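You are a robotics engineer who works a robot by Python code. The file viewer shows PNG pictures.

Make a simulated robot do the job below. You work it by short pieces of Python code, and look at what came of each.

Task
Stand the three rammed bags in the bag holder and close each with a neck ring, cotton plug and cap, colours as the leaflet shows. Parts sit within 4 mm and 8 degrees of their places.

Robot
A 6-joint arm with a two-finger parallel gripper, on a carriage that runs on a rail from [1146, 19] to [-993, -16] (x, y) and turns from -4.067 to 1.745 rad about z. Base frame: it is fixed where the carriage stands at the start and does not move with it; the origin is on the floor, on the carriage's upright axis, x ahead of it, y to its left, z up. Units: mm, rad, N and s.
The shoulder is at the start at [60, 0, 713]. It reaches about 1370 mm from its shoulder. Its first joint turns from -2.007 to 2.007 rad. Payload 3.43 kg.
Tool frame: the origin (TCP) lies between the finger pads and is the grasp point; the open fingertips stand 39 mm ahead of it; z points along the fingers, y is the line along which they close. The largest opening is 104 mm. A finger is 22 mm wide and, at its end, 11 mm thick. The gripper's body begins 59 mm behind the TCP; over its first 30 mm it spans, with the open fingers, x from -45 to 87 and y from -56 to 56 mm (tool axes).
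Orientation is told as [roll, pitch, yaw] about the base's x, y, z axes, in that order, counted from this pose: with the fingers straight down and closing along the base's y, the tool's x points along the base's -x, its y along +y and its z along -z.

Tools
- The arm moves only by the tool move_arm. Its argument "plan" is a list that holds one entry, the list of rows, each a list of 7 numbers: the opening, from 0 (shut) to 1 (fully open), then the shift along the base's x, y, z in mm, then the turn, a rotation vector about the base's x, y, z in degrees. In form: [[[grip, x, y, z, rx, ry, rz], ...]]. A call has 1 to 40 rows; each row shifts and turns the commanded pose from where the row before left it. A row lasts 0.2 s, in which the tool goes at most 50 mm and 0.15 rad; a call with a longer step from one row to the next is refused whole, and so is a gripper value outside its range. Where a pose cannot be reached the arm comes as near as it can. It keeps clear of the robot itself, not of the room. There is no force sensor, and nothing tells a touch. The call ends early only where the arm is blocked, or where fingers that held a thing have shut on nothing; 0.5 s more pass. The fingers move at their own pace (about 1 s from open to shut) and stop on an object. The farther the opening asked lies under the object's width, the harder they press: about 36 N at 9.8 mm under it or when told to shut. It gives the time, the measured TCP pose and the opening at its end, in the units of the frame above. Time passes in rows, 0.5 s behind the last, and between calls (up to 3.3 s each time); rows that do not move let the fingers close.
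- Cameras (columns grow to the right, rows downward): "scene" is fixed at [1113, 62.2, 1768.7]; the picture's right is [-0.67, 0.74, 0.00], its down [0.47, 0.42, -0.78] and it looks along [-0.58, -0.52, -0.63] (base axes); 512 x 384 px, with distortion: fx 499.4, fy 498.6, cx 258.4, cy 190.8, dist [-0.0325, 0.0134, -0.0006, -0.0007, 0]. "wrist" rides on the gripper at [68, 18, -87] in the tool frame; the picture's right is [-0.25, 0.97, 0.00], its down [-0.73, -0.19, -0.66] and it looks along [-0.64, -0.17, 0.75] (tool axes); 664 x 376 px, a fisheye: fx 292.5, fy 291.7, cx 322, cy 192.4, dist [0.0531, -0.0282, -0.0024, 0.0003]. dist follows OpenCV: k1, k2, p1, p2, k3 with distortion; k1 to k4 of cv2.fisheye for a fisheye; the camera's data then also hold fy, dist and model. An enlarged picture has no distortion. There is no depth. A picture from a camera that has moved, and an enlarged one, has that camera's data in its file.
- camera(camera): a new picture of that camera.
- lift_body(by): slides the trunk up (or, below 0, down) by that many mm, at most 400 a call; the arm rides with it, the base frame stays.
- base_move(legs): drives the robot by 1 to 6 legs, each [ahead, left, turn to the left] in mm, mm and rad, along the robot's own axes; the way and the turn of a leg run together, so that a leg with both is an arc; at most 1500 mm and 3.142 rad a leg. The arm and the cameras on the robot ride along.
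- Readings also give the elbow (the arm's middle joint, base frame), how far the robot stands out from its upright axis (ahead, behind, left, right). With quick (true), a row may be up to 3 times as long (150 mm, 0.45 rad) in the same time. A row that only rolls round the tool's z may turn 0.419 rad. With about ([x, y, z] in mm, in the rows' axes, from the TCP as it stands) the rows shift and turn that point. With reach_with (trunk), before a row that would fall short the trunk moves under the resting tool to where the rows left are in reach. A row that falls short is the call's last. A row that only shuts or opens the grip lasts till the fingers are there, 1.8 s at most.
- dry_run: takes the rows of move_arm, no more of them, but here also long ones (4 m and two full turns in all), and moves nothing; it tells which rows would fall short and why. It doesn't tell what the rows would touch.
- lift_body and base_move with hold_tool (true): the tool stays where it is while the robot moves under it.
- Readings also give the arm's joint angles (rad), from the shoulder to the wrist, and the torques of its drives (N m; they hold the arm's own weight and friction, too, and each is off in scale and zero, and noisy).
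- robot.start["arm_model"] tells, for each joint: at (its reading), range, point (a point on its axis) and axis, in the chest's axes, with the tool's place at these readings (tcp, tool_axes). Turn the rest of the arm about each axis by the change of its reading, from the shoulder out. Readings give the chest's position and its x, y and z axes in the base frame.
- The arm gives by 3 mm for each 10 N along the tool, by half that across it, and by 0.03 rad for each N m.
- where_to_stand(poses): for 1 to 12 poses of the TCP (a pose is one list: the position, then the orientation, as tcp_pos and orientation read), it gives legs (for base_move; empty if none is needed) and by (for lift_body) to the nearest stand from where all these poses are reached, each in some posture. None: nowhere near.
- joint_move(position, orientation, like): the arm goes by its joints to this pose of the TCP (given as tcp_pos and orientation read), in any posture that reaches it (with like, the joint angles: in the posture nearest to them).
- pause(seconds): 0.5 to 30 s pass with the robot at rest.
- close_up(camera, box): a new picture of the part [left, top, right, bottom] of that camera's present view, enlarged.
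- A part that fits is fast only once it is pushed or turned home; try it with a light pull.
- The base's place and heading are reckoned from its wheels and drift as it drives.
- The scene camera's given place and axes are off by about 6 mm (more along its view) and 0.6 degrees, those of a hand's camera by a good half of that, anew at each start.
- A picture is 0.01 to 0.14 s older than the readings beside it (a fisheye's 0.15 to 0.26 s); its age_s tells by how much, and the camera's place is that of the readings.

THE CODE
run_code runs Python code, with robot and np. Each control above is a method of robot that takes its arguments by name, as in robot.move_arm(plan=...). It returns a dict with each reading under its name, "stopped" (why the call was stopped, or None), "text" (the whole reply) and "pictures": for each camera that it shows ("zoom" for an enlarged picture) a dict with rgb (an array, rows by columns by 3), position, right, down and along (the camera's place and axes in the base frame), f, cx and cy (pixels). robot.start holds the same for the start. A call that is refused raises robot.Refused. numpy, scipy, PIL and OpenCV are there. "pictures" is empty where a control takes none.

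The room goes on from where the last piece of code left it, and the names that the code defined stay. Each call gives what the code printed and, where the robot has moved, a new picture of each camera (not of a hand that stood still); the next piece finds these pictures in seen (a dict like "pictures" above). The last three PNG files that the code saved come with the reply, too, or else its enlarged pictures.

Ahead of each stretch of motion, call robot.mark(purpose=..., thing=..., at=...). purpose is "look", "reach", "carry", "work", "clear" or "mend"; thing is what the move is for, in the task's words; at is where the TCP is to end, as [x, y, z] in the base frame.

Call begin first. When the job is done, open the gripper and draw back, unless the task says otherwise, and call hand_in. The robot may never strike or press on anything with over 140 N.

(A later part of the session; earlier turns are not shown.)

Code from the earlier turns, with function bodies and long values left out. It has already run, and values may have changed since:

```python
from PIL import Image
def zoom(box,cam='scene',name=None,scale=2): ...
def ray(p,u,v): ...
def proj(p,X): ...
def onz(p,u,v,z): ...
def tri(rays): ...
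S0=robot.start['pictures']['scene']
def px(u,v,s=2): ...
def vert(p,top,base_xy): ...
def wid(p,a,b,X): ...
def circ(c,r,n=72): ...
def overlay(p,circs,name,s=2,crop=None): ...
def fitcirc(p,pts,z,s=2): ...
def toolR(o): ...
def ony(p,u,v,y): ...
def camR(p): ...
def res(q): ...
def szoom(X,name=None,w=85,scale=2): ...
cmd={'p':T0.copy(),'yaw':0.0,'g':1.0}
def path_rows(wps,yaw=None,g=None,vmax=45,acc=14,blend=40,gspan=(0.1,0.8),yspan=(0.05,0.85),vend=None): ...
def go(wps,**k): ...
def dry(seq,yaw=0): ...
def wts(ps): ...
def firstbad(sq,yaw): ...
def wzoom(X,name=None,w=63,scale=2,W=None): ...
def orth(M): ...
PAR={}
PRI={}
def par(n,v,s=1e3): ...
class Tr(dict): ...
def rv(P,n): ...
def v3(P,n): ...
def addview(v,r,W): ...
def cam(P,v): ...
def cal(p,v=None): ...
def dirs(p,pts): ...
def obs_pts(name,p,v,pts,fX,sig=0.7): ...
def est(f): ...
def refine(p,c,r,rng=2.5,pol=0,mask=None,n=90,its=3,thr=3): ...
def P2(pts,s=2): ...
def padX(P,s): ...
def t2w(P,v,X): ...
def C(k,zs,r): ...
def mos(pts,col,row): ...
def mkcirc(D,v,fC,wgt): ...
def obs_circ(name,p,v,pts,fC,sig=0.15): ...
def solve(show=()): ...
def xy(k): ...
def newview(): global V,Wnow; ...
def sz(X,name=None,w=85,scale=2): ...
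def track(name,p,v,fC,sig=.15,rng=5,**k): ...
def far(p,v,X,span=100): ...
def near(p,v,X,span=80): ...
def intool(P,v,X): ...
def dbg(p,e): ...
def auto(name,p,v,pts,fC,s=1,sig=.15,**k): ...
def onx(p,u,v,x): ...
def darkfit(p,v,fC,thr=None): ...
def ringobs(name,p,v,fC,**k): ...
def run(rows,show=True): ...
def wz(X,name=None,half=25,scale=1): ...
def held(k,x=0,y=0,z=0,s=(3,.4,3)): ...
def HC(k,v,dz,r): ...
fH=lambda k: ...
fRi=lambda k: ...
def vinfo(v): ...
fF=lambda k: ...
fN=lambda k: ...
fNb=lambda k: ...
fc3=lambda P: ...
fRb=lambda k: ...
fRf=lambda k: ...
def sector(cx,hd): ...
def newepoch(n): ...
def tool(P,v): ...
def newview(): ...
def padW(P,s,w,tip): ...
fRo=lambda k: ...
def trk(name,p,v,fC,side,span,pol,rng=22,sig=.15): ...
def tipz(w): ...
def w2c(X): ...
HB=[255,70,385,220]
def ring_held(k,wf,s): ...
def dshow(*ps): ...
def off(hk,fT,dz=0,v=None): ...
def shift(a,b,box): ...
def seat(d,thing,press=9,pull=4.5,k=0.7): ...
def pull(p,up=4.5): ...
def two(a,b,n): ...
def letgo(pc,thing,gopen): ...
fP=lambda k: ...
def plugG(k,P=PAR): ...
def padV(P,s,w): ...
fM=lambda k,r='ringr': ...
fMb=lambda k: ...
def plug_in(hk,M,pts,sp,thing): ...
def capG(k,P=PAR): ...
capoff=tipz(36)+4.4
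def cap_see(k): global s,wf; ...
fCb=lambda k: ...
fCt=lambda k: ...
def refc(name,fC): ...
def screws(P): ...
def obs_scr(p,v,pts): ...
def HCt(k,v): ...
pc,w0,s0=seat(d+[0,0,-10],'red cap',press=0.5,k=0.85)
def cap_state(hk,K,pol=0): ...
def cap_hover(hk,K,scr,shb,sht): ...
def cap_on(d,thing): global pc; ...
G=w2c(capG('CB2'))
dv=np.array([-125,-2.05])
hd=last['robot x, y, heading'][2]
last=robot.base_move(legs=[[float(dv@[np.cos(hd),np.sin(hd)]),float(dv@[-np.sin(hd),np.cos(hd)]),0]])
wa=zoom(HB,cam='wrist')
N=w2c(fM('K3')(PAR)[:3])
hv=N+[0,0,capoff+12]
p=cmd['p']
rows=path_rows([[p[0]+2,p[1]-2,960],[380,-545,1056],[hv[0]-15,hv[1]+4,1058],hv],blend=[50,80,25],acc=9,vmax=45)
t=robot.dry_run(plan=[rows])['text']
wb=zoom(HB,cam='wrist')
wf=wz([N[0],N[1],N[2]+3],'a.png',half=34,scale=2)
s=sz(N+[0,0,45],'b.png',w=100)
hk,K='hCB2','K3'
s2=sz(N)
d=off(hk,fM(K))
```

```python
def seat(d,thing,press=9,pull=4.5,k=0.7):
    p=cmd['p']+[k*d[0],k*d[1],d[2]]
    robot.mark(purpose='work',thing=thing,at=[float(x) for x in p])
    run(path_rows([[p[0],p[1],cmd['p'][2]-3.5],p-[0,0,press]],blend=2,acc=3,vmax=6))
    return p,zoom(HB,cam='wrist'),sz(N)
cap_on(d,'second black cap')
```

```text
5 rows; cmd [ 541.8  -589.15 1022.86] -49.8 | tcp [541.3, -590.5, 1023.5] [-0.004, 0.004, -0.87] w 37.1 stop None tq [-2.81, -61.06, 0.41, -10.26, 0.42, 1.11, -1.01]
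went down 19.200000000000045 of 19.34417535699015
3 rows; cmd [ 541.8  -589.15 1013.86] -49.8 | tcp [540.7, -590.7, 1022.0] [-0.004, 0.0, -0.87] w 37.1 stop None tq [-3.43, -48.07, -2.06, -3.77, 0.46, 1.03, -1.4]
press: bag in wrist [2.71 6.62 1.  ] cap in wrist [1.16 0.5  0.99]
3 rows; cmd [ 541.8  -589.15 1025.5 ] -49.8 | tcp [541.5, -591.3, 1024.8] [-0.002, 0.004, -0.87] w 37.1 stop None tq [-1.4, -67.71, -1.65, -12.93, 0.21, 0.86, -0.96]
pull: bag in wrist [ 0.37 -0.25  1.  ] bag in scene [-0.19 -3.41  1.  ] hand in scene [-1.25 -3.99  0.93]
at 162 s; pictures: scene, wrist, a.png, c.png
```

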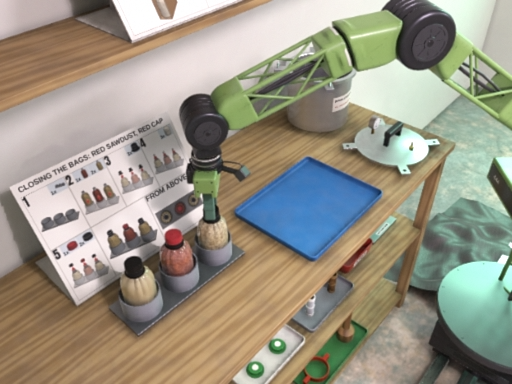

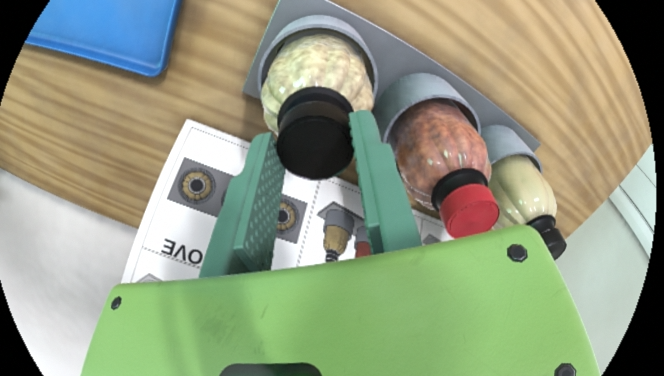

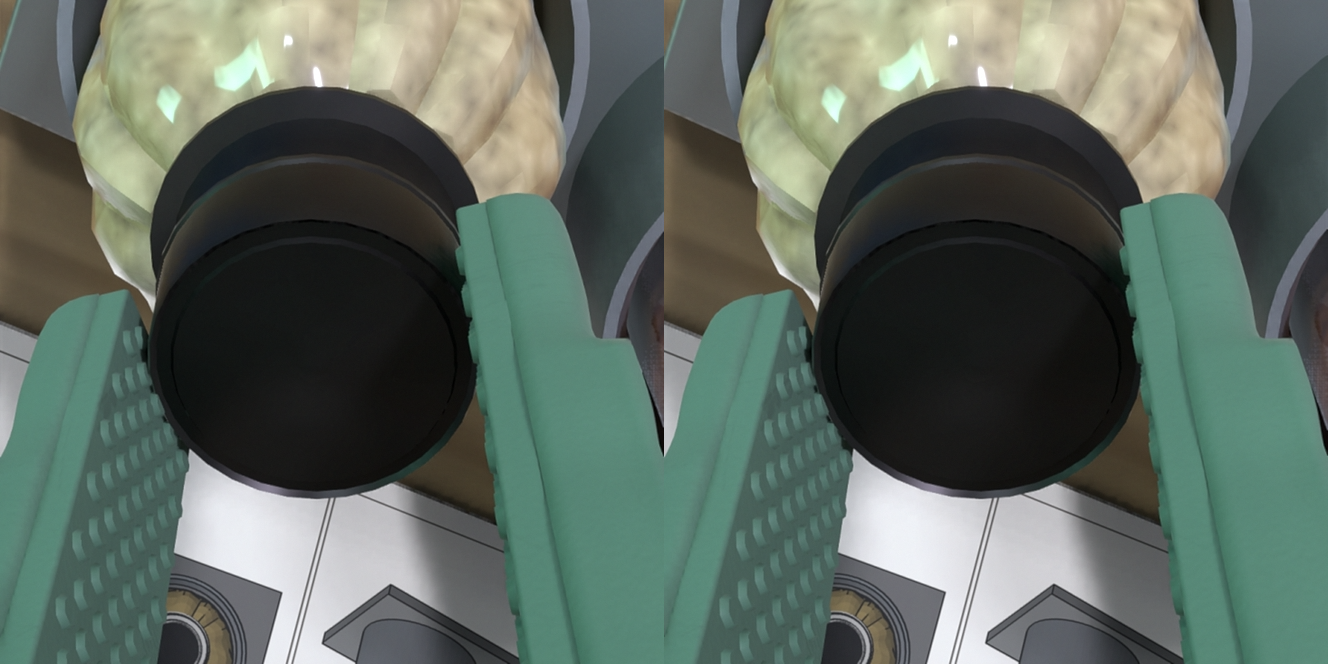

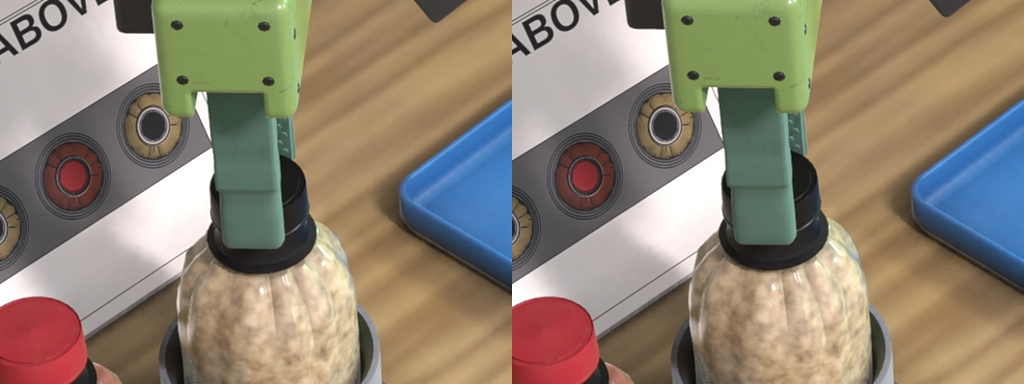

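```python
pc[2]+=0.7
letgo(pc,'second black cap',0.48)
p=cmd['p']; robot.mark(purpose='clear',thing='closed bags',at=[450,-480,1100])
go([[p[0]-2,p[1]+2,1075],[450,-480,1100]],blend=30,acc=9,g=1.0,gspan=(.3,1))
ss=[]
for k in '123':
    par(f'F{k}x',PAR[f'K{k}x'],3);par(f'F{k}y',PAR[f'K{k}y'],3)
    s_=sz([*xy('K'+k),985]); ss.append(s_)
    trk('sF'+k,s_,None,fMb('F'+k),'near',75,1)
solve()
for k,s_ in zip('123',ss):
    par(f'T{k}x',PAR[f'F{k}x'],3);par(f'T{k}y',PAR[f'F{k}y'],3)
    trk('cap top vs seat '+k,s_,None,C('T'+k,['zt','rtop','caph',-10.1],'capr'),'far',75,0)
    print('bag',k,'off cup centre',xy('F'+k)-xy('H'+k))
dshow(*ss)
zoom([90,190,270,335],name='b.png')
Image.fromarray(np.hstack([S0['rgb'],last['pictures']['scene']['rgb'] if 'scene' in last['pictures'] else robot.camera(camera='scene')['pictures']['scene']['rgb']])).save('c.png')
```

```text
3 rows; cmd [ 541.8  -589.15 1021.7 ] -49.8 | tcp [542.2, -591.1, 1022.8] [-0.004, 0.004, -0.87] w 49.8 stop None tq [-2.79, -62.59, -1.06, -10.29, 0.3, 1.01, -0.92]
9 rows; cmd [ 450. -480. 1100.] -49.8 | tcp [451.4, -481.0, 1099.4] [-0.004, 0.002, -0.87] w 103.5 stop None tq [-2.83, -53.87, -0.96, -11.35, -0.33, 1.08, -0.89]
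sF1 38 shift [-0.33  0.99] dr -0.09
sF2 28 shift [ 0.38 -0.6 ] dr -0.33
sF3 29 shift [0.96 0.61] dr -0.27
large rms: {'padL': 1.4, 's1f': 1.9, 'sH3b': 1.4, 'sH1b': 1.4, 'sR1': 2.0, 'sR2': 2.0, 'sR3': 2.5, 'v18R2o': 1.4, 'v33shb': 2.5, 'v33sht': 1.5}
cap top vs seat 1 36 shift [0.01 0.21] dr -0.23
bag 1 off cup centre [-0.69  0.93]
cap top vs seat 2 34 shift [0.14 0.18] dr -0.21
bag 2 off cup centre [ 0.61 -1.11]
cap top vs seat 3 32 shift [0.14 0.09] dr -0.31
bag 3 off cup centre [0.03 1.15]
at 165 s; pictures: scene, wrist, a.png, b.png, c.png
```

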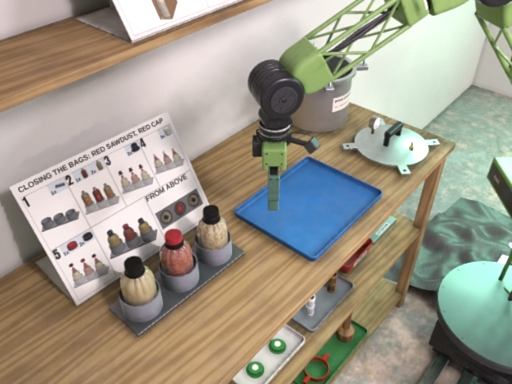

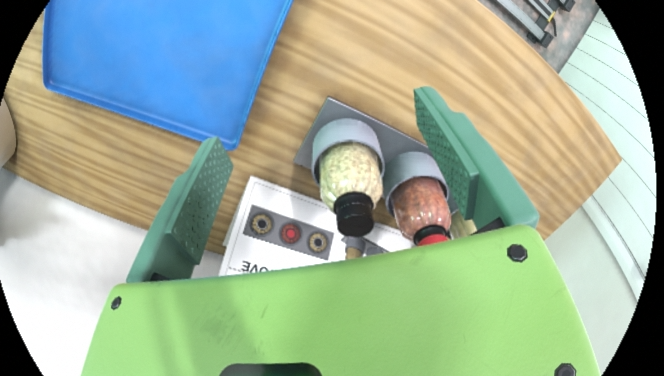

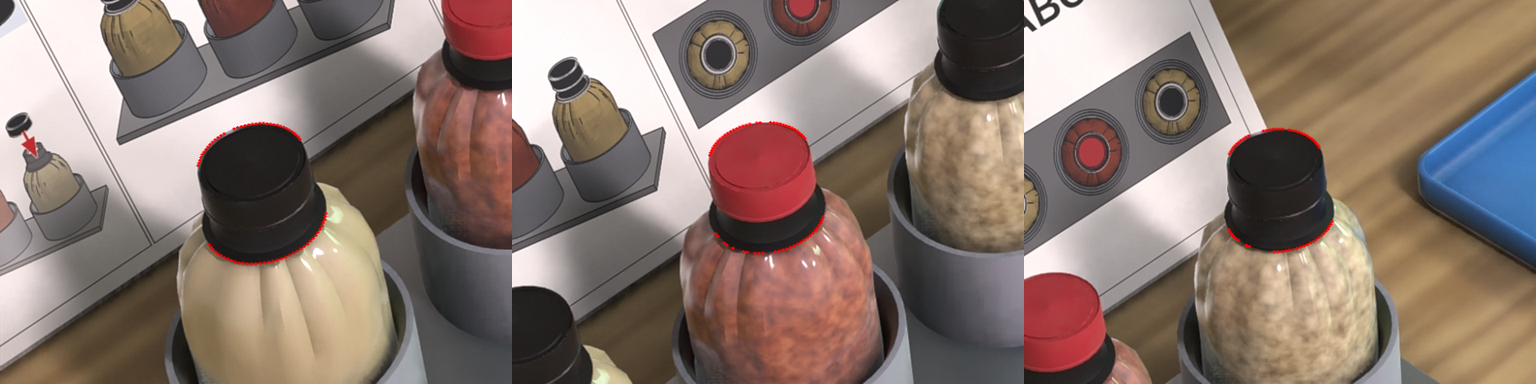

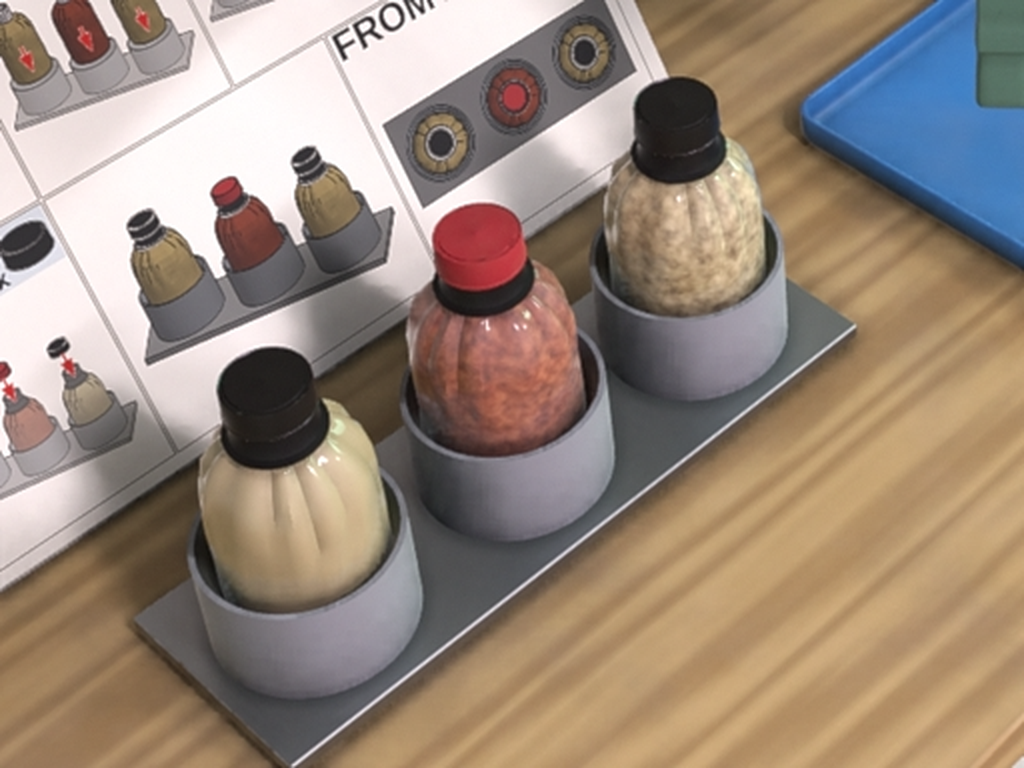

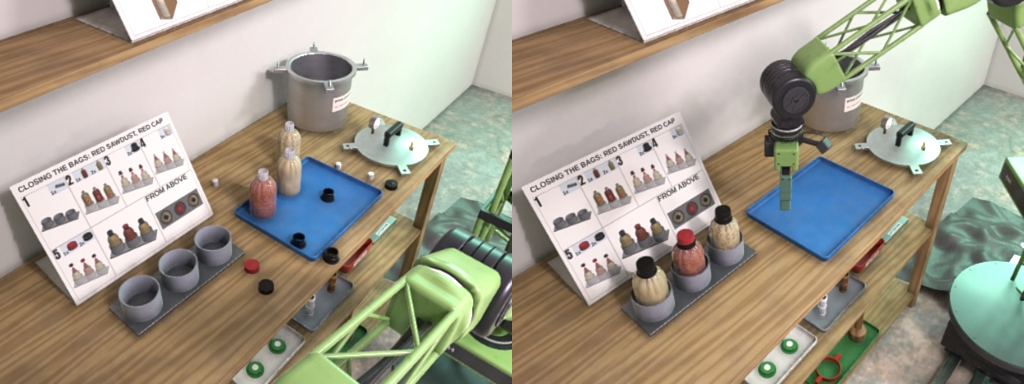

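Request:
hand_in()

```text
Handed in.
```

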